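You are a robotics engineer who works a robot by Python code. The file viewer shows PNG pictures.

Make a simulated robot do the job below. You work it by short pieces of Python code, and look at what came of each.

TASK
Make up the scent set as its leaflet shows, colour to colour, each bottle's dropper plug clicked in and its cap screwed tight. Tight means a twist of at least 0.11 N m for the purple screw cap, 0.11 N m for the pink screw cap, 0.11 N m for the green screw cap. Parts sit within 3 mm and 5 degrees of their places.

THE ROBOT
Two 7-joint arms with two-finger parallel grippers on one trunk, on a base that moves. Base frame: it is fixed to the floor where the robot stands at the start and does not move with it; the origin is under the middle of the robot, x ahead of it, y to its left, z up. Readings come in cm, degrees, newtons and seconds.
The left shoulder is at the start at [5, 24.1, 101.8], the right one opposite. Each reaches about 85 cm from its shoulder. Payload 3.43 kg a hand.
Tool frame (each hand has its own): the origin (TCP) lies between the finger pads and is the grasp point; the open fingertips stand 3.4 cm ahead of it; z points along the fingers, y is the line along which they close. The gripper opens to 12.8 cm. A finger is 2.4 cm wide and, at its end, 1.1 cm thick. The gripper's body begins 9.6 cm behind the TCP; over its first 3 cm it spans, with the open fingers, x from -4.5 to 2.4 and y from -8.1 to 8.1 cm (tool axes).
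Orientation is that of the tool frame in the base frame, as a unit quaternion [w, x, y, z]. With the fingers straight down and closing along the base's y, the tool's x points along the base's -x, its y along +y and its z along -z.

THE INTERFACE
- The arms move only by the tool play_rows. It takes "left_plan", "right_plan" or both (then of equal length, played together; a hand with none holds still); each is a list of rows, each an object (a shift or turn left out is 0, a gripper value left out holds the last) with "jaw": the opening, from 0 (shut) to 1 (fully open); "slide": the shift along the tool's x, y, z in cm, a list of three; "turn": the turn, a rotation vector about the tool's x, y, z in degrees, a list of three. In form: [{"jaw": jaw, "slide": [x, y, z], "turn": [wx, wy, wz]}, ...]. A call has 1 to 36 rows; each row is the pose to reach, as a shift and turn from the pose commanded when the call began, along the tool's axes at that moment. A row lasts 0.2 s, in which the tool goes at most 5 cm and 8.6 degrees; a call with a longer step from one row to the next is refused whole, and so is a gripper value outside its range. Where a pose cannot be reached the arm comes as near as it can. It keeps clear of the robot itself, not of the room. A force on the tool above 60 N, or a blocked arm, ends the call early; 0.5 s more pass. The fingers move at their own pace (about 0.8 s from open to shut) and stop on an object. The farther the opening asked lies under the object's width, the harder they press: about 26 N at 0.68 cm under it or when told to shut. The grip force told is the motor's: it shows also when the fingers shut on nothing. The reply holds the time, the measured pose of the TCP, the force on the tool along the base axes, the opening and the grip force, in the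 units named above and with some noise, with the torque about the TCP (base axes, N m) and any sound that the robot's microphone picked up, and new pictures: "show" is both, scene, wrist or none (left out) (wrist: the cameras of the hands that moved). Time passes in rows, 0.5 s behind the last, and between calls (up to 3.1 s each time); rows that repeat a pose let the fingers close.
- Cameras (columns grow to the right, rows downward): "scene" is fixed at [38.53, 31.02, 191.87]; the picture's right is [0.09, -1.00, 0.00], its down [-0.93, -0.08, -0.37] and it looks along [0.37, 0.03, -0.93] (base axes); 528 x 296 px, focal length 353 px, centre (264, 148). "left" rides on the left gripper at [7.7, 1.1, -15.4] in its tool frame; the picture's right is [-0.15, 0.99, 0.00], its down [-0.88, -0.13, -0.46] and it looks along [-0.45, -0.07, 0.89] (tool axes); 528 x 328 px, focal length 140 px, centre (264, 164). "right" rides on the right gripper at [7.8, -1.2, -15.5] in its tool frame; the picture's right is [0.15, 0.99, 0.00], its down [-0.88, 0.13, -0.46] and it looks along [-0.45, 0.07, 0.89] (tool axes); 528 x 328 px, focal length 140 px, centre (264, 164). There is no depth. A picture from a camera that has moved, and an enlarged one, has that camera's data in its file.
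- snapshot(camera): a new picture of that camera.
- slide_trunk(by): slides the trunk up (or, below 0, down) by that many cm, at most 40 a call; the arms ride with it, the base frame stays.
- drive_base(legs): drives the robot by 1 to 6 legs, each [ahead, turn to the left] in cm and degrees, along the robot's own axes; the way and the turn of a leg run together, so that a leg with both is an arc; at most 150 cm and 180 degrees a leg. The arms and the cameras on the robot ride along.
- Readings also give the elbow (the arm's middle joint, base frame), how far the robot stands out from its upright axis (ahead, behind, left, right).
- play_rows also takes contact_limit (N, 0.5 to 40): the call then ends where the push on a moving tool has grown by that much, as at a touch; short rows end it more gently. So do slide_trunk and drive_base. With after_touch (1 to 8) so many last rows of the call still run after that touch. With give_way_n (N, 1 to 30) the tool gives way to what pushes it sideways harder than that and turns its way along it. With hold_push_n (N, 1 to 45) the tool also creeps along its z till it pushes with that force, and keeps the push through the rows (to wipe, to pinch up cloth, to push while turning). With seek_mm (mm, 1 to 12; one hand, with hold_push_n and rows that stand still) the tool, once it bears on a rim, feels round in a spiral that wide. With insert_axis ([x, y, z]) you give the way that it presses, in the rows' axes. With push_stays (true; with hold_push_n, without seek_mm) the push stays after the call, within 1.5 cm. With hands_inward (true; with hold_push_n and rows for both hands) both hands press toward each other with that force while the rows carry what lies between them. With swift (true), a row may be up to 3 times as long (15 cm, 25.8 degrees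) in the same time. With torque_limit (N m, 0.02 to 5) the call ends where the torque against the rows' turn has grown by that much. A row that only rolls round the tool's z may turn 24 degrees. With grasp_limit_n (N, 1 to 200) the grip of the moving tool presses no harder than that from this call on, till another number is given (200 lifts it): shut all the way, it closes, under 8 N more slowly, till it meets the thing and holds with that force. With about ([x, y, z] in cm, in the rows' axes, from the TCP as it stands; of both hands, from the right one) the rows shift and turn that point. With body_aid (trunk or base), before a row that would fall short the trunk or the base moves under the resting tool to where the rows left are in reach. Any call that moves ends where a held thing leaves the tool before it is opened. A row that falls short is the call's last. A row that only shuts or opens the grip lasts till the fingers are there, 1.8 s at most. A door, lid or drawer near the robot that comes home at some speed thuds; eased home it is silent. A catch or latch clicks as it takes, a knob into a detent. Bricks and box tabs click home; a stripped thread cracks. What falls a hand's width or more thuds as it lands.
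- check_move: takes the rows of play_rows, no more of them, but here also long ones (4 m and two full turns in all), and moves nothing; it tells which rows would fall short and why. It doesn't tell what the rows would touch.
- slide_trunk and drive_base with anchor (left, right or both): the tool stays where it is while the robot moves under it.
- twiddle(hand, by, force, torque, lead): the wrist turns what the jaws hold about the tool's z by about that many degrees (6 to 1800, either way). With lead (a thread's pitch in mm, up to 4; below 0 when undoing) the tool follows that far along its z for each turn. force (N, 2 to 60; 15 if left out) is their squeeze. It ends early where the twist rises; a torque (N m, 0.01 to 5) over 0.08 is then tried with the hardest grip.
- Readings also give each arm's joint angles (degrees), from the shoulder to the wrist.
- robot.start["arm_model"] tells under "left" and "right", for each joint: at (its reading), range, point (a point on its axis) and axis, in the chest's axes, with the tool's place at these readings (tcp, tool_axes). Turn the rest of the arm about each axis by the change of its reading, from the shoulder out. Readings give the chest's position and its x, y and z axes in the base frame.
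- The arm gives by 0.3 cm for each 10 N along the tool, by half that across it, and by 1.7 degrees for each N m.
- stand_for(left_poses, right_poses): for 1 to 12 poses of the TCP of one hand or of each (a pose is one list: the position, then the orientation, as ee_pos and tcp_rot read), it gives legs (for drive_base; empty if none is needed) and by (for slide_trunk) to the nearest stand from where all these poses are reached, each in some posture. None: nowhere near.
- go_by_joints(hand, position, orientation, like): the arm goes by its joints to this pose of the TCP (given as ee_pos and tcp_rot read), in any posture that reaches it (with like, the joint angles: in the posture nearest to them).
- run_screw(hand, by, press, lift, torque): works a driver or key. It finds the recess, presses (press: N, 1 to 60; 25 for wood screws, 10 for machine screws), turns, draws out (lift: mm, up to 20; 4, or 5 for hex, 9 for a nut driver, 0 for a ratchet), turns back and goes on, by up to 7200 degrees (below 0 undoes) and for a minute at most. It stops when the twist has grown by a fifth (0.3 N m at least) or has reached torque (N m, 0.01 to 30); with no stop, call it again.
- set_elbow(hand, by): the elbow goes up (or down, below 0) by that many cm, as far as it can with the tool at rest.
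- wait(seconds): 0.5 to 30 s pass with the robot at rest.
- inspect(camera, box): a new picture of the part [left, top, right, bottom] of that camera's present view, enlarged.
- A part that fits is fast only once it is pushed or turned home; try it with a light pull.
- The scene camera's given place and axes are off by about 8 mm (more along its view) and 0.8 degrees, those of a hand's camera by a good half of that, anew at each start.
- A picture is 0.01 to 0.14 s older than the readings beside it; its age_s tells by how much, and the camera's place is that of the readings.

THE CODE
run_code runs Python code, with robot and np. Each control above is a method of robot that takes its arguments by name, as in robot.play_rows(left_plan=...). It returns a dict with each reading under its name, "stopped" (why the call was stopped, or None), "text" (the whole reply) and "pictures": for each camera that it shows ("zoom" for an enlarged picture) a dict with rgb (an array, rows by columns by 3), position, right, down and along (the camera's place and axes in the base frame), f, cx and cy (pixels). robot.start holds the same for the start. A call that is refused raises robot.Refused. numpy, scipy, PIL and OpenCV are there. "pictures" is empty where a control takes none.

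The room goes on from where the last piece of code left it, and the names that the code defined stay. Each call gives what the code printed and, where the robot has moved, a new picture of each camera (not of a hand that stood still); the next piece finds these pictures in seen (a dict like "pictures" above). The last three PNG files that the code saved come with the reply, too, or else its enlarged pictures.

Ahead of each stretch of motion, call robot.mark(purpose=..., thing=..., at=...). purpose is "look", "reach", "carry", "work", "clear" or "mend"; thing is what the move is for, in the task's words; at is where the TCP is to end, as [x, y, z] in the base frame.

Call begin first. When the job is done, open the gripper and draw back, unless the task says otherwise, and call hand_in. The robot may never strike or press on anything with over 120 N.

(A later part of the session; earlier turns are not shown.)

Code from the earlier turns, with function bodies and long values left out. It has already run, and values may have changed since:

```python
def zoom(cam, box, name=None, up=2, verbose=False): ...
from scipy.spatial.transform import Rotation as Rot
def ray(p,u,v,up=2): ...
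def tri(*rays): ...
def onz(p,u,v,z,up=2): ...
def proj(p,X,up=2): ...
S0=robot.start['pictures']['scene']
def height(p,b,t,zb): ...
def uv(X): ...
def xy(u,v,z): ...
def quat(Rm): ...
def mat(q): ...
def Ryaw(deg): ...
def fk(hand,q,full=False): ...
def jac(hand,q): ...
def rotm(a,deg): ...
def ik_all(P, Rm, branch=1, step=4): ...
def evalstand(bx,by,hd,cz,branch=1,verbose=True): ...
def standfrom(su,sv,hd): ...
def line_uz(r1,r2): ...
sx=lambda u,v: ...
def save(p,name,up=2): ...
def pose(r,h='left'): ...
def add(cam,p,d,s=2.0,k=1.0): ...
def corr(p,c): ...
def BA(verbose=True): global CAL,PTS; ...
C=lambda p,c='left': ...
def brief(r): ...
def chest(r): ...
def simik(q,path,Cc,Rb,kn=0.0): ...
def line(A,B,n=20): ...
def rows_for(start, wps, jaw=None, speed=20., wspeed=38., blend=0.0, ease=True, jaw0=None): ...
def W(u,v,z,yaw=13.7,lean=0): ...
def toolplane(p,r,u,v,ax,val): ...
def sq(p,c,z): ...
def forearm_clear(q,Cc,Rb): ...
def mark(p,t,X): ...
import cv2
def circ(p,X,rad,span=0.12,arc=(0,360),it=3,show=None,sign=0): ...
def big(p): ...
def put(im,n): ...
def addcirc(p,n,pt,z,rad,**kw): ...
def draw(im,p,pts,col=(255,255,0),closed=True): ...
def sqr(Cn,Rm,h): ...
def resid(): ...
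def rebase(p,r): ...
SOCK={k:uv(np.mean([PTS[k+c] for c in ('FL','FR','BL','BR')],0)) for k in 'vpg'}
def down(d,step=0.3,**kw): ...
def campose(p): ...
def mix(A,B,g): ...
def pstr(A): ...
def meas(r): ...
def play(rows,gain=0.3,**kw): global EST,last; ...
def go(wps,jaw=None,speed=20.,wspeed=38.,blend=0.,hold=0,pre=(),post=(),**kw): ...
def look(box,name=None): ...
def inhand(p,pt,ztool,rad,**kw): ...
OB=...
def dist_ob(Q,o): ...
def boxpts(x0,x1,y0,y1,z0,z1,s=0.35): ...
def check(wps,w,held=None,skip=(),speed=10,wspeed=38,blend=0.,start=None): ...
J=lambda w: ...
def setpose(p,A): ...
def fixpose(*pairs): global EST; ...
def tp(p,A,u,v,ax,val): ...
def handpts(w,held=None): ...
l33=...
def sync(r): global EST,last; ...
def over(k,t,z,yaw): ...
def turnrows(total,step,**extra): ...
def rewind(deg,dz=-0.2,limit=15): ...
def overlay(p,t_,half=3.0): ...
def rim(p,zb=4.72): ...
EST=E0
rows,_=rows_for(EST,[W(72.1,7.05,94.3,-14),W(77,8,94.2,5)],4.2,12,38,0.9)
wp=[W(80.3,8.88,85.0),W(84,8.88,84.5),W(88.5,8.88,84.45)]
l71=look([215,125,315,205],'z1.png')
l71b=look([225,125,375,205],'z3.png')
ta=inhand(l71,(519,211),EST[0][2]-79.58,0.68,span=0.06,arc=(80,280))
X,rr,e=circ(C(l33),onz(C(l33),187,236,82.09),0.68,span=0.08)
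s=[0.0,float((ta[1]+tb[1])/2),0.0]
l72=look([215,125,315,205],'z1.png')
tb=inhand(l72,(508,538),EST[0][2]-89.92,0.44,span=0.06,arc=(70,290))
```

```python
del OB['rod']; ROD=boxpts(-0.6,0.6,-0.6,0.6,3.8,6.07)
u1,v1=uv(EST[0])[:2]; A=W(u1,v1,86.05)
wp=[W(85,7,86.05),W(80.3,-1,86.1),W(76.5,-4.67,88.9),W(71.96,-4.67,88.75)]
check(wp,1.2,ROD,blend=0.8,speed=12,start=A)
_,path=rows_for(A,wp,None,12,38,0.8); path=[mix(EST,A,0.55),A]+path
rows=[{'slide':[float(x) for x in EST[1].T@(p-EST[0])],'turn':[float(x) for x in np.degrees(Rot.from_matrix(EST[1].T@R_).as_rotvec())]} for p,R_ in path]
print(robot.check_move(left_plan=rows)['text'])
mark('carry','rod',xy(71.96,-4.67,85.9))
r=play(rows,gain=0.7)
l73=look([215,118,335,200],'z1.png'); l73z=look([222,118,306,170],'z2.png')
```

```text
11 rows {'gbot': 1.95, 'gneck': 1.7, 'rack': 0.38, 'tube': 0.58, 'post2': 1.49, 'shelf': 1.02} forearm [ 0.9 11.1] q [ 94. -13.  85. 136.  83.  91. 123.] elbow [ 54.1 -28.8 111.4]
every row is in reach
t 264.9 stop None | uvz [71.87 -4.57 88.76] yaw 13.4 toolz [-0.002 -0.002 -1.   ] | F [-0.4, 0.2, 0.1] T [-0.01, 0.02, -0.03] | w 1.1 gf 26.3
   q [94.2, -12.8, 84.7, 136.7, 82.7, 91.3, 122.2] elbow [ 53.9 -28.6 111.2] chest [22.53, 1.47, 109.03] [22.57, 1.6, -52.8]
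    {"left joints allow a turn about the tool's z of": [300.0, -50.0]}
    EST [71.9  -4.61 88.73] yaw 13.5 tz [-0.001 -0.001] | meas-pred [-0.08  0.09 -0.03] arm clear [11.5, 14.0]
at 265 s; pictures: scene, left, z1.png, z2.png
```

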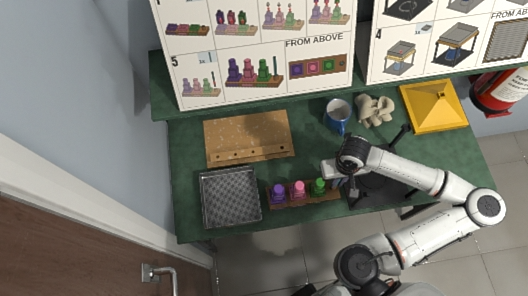

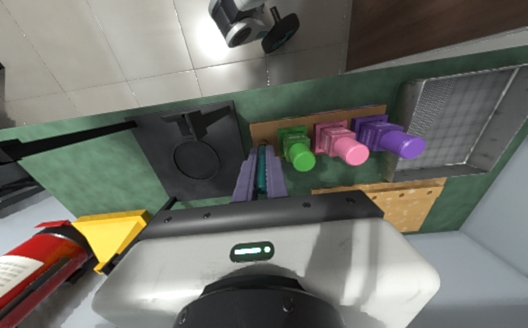

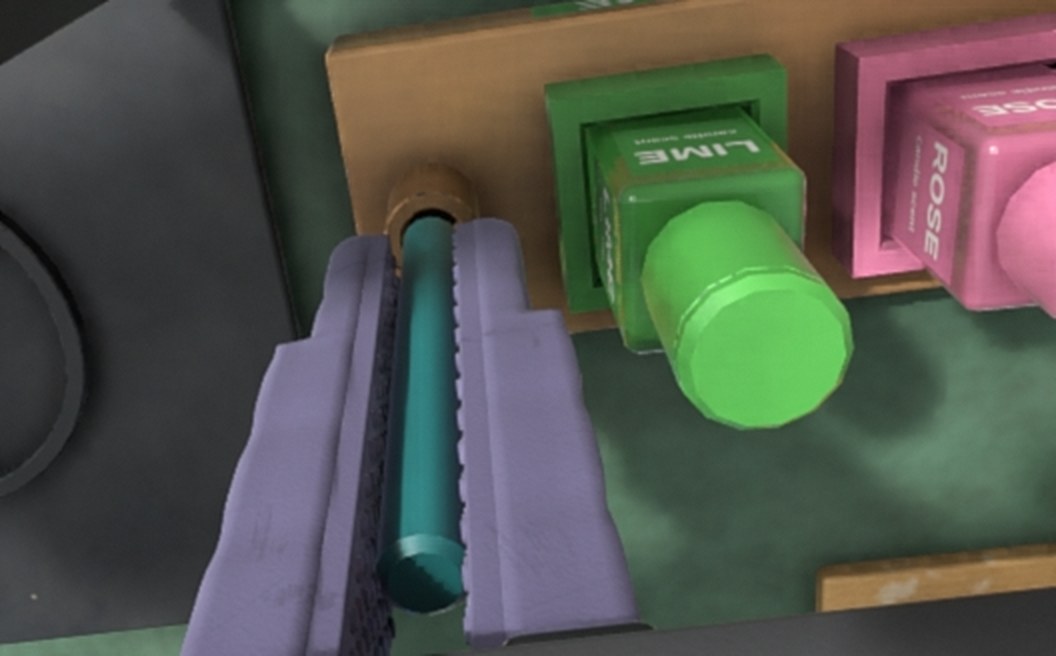

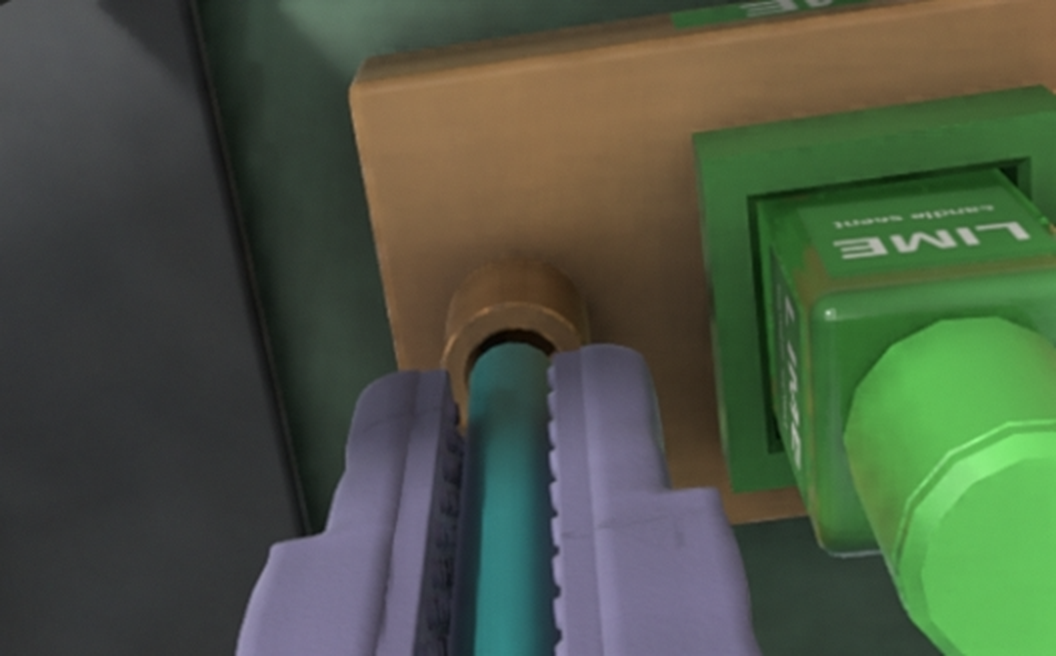

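```python
fixpose((l73,dict(sFR=(325,57),gFR=(548,101),gFL=(787,69),gBR=(570,313),pFR=(858,58),pBR=(853,279))))
tu=inhand(l73z,(513,376),EST[0][2]-82.09,0.685,span=0.07,arc=(115,245))
print('rod front edge',tp(l73z,EST,509,343,2,5.92)-[0.6,0,0])
tr=np.array([0.0,0.0])
d=tu[:2]-tr; print(d)
rows=[{'slide':[float(d[0]),float(d[1]),0.3*(i+1)]} for i in range(11)]
r=play(rows,contact_limit=5)
l74=look([222,118,306,170],'z1.png')
```

```text
fix [-0.1   0.04 -0.05] [-0.02  0.01  0.01] res [1.0, -0.0, 2.0, 1.0, -0.0, -1.0, -1.0, 1.0, -0.0, -0.0, -1.0, -1.0] -> [71.8  -4.57 88.68] yaw 13.5 tz [-0.002 -0.001]
in hand [-0.216 -0.029  6.59 ] 0.708 0.004 world [72.109 -4.645 82.141]
rod front edge [-0.187 -0.045  5.92 ]
[-0.216 -0.029]
t 267.8 stop stopped in row 11 (left hand): the force on the tool changed by as much as was asked; the commanded pose now lies on the row's line, as far along as the tool got | uvz [72.03 -4.69 85.84] yaw 13.6 toolz [-0.006  0.001 -1.   ] | F [-0.4, 0.1, 0.9] T [-0.02, -0.02, -0.04] | w 1.1 gf 25.8
   q [91.1, -12.4, 89.8, 136.3, 88.7, 89.7, 122.4] elbow [ 54.2 -28.8 109.5] chest [22.53, 1.47, 109.02] [22.57, 1.6, -52.8]
    {"left joints allow a turn about the tool's z of": [290.0, -50.0], 'stopped in row 11 (left hand)': "the force on the tool changed by as much as was asked; the commanded pose now lies on the row's line, as far along as the tool got"}
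    EST [72.06 -4.66 85.83] yaw 13.6 tz [-0.004 -0.   ] | meas-pred [ 0.09 -0.1   0.  ] arm clear [11.7, 11.5]
at 268 s; pictures: scene, left, z1.png
```

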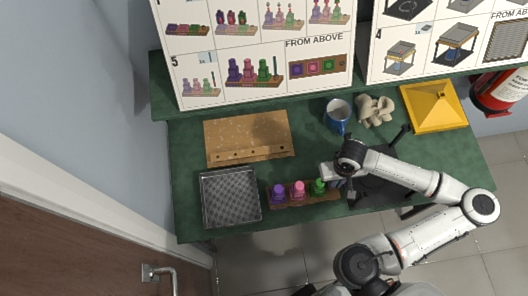

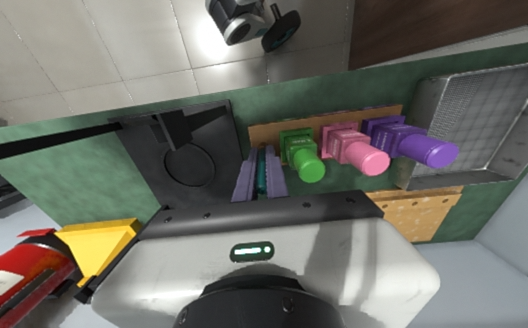

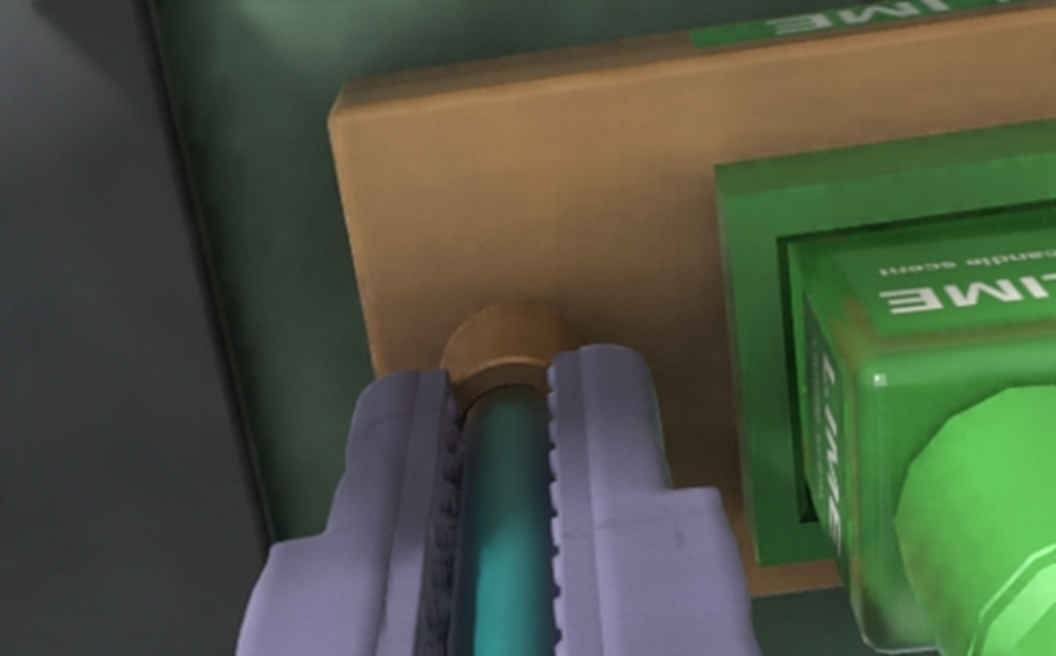

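```python
wp=[W(72.0,-4.66,97),W(71,0,104)]
rows,_=rows_for(EST,wp,2.8,13,38,1.0)
print(robot.check_move(left_plan=rows)['text']); check(wp,2.8,blend=1.0,speed=13)
mark('clear','rod',xy(71,0,104))
r=play([{'slide':[0,0,-0.1]},{'slide':[0,0,-0.1],**J(2.8)}]+rows)
l75=look([215,95,325,163],'z1.png'); s75=zoom('scene',[260,160,348,214],'z2.png'); r75=zoom('right',[430,0,528,80],'z3.png')
```

```text
every row is in reach
9 rows {'gbot': 1.14, 'gneck': 0.87, 'socks': 0.92, 'tube': 0.43} forearm [11.  12.7] q [112.  -6.  61. 127.  53.  99. 117.] elbow [ 56.2 -25.5 121.6]
t 270.5 stop None | uvz [ 70.91  -0.03 104.05] yaw 13.7 toolz [ 0.002 -0.002 -1.   ] | F [0.1, -0.1, -0.7] T [0.0, -0.02, 0.01] | w 2.82 gf 0.1
   q [112.3, -6.2, 61.0, 126.9, 53.2, 99.3, 116.7] elbow [ 56.4 -25.4 121.4] chest [22.53, 1.47, 109.03] [22.57, 1.6, -52.8]
    {"left joints allow a turn about the tool's z of": [330.0, -60.0]}
    EST [ 70.97  -0.01 104.07] yaw 13.6 tz [ 0.001 -0.001] | meas-pred [-0.06 -0.02  0.12] arm clear [12.2, 23.7]
at 271 s; pictures: scene, left, z1.png, z2.png, z3.png
```

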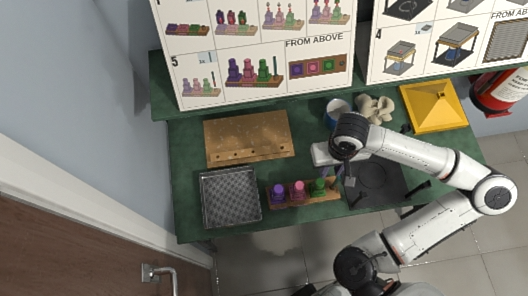

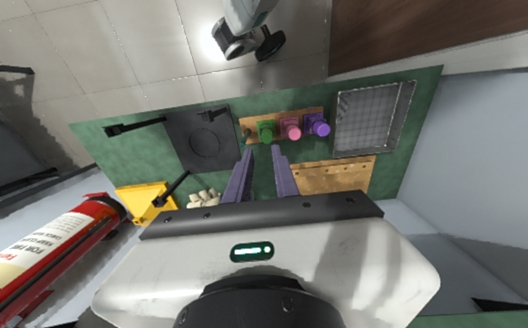

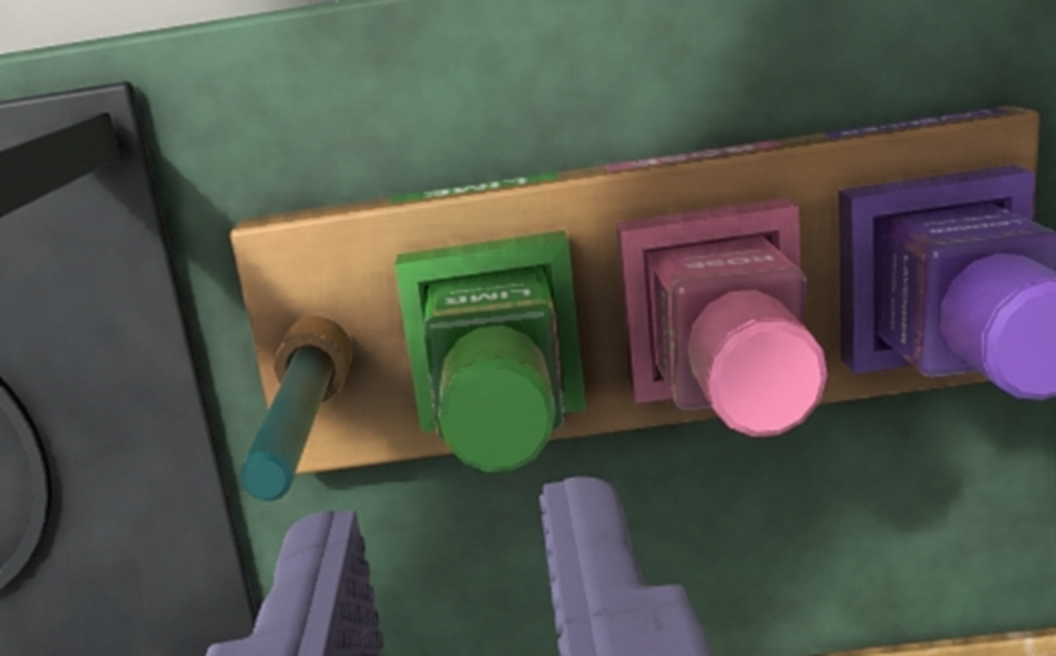

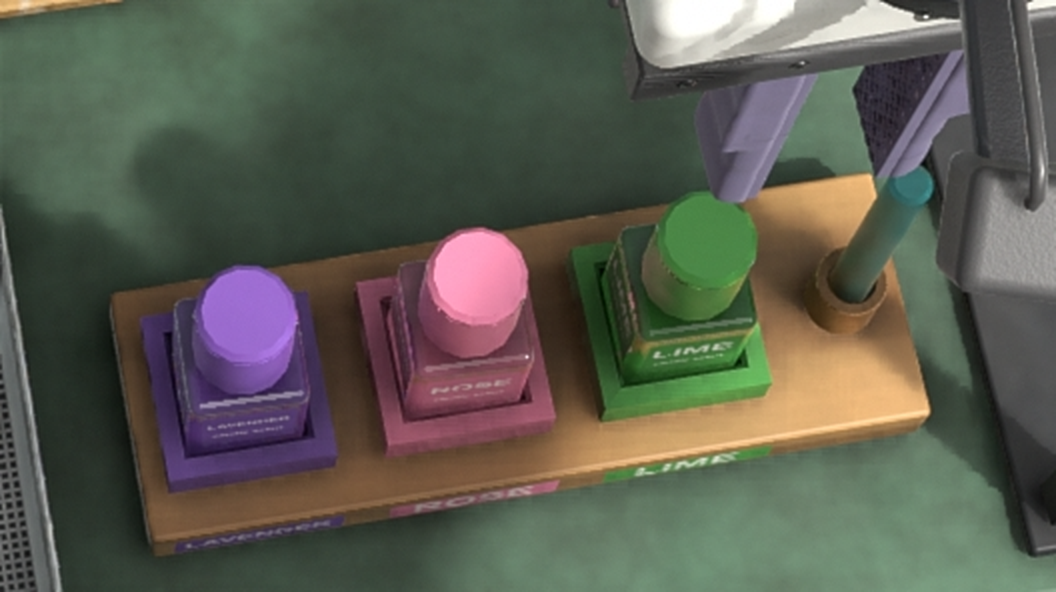

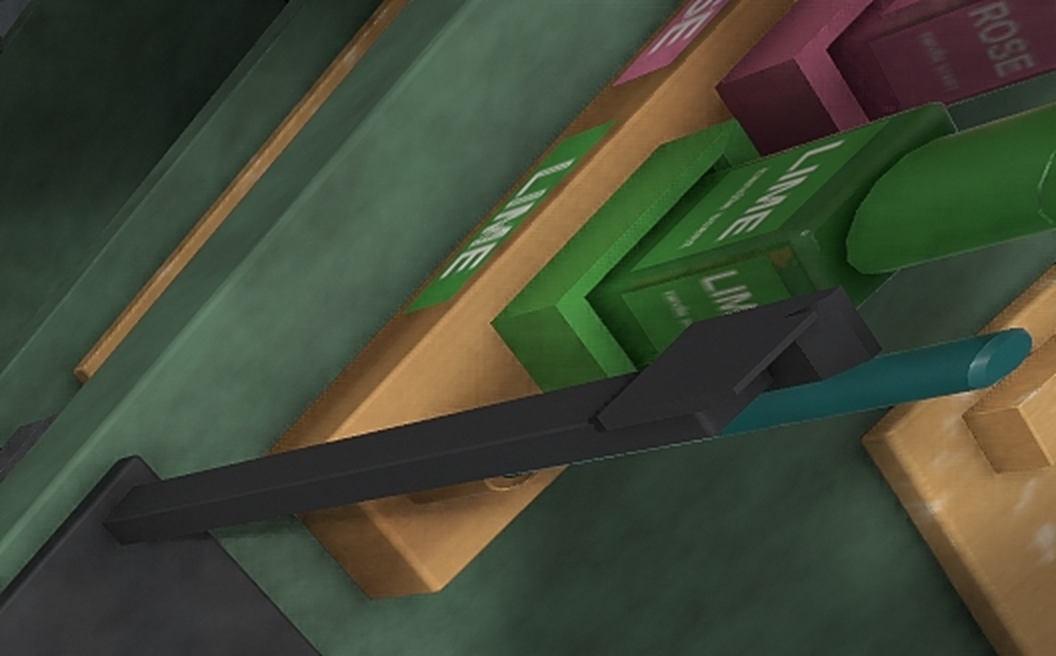

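```python
fixpose((l75,dict(sFR=(230,233),gFR=(394,267),gFL=(570,243),gBL=(586,410),gBR=(421,434),pFR=(625,236),pFL=(799,211),pBR=(637,404),vFR=(852,203),vBR=(852,375))))
cs=C(s75,'scene'); cl=C(l75); cr=C(r75,'right')
x,e=tri(ray(cl,265,475),ray(cs,912,186),ray(cr,1006,356)); print('rod top',uv(x),e,'tube',uv(PTS['tube']),'expected top',89.92+1.45)
for k,a,b in [('g',(496,417),(708,241)),('p',(766,383),(478,276)),('v',(1043,344),(247,314))]:
    x,e=tri(ray(cl,*a),ray(cs,*b)); print(k,uv(x),e,'socket',SOCK[k][:2])
now=np.array(robot.snapshot(camera='scene')['pictures']['scene']['rgb']).astype(np.uint8); st=np.array(S0['rgb']).astype(np.uint8)
put(cv2.resize(np.vstack([st[:250,140:],now[:250,140:]]),None,fx=2.2,fy=2.2,interpolation=cv2.INTER_CUBIC),'z1.png')
a=zoom('left',[100,90,260,230],'z2.png')
```

```text
fix [-0.09  0.04  0.  ] [0.04 0.03 0.14] res [2.0, 1.0, 2.0, -0.0, -1.0, -1.0, -0.0, 2.0, 0.0, 0.0, -4.0, -2.0, -0.0, -2.0, -2.0, 2.0, 1.0, -2.0, 1.0, 2.0] -> [ 70.88   0.03 104.07] yaw 13.8 tz [ 0.001 -0.   ]
rod top [72.038 -4.707 91.353] [0.13, 0.11, 0.24] tube [71.944 -4.642 82.089] expected top 91.37
g [71.943  0.655 89.199] [0.0, 0.0] socket [72.006  0.676]
p [72.006  7.032 89.219] [0.01, 0.01] socket [72.014  7.061]
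v [71.986 13.412 89.223] [0.02, 0.02] socket [72.024 13.444]
at 271 s; pictures: z1.png, z2.png
```

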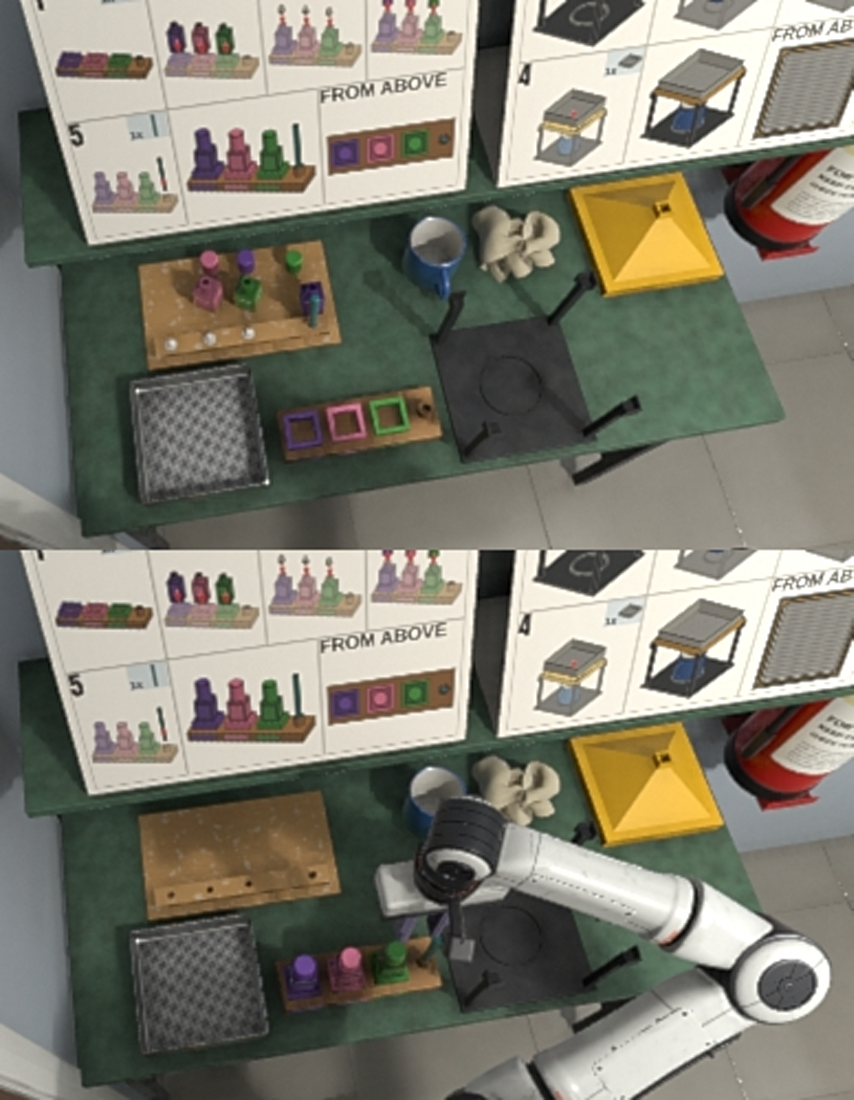

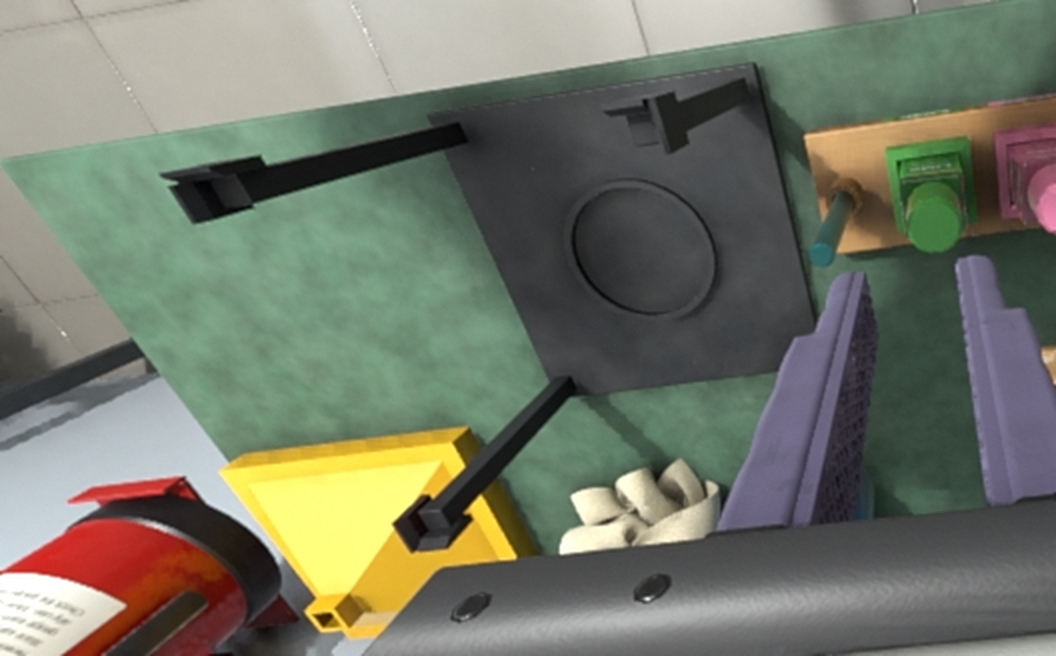

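Request:
hand_in()

```text
Handed in.
```

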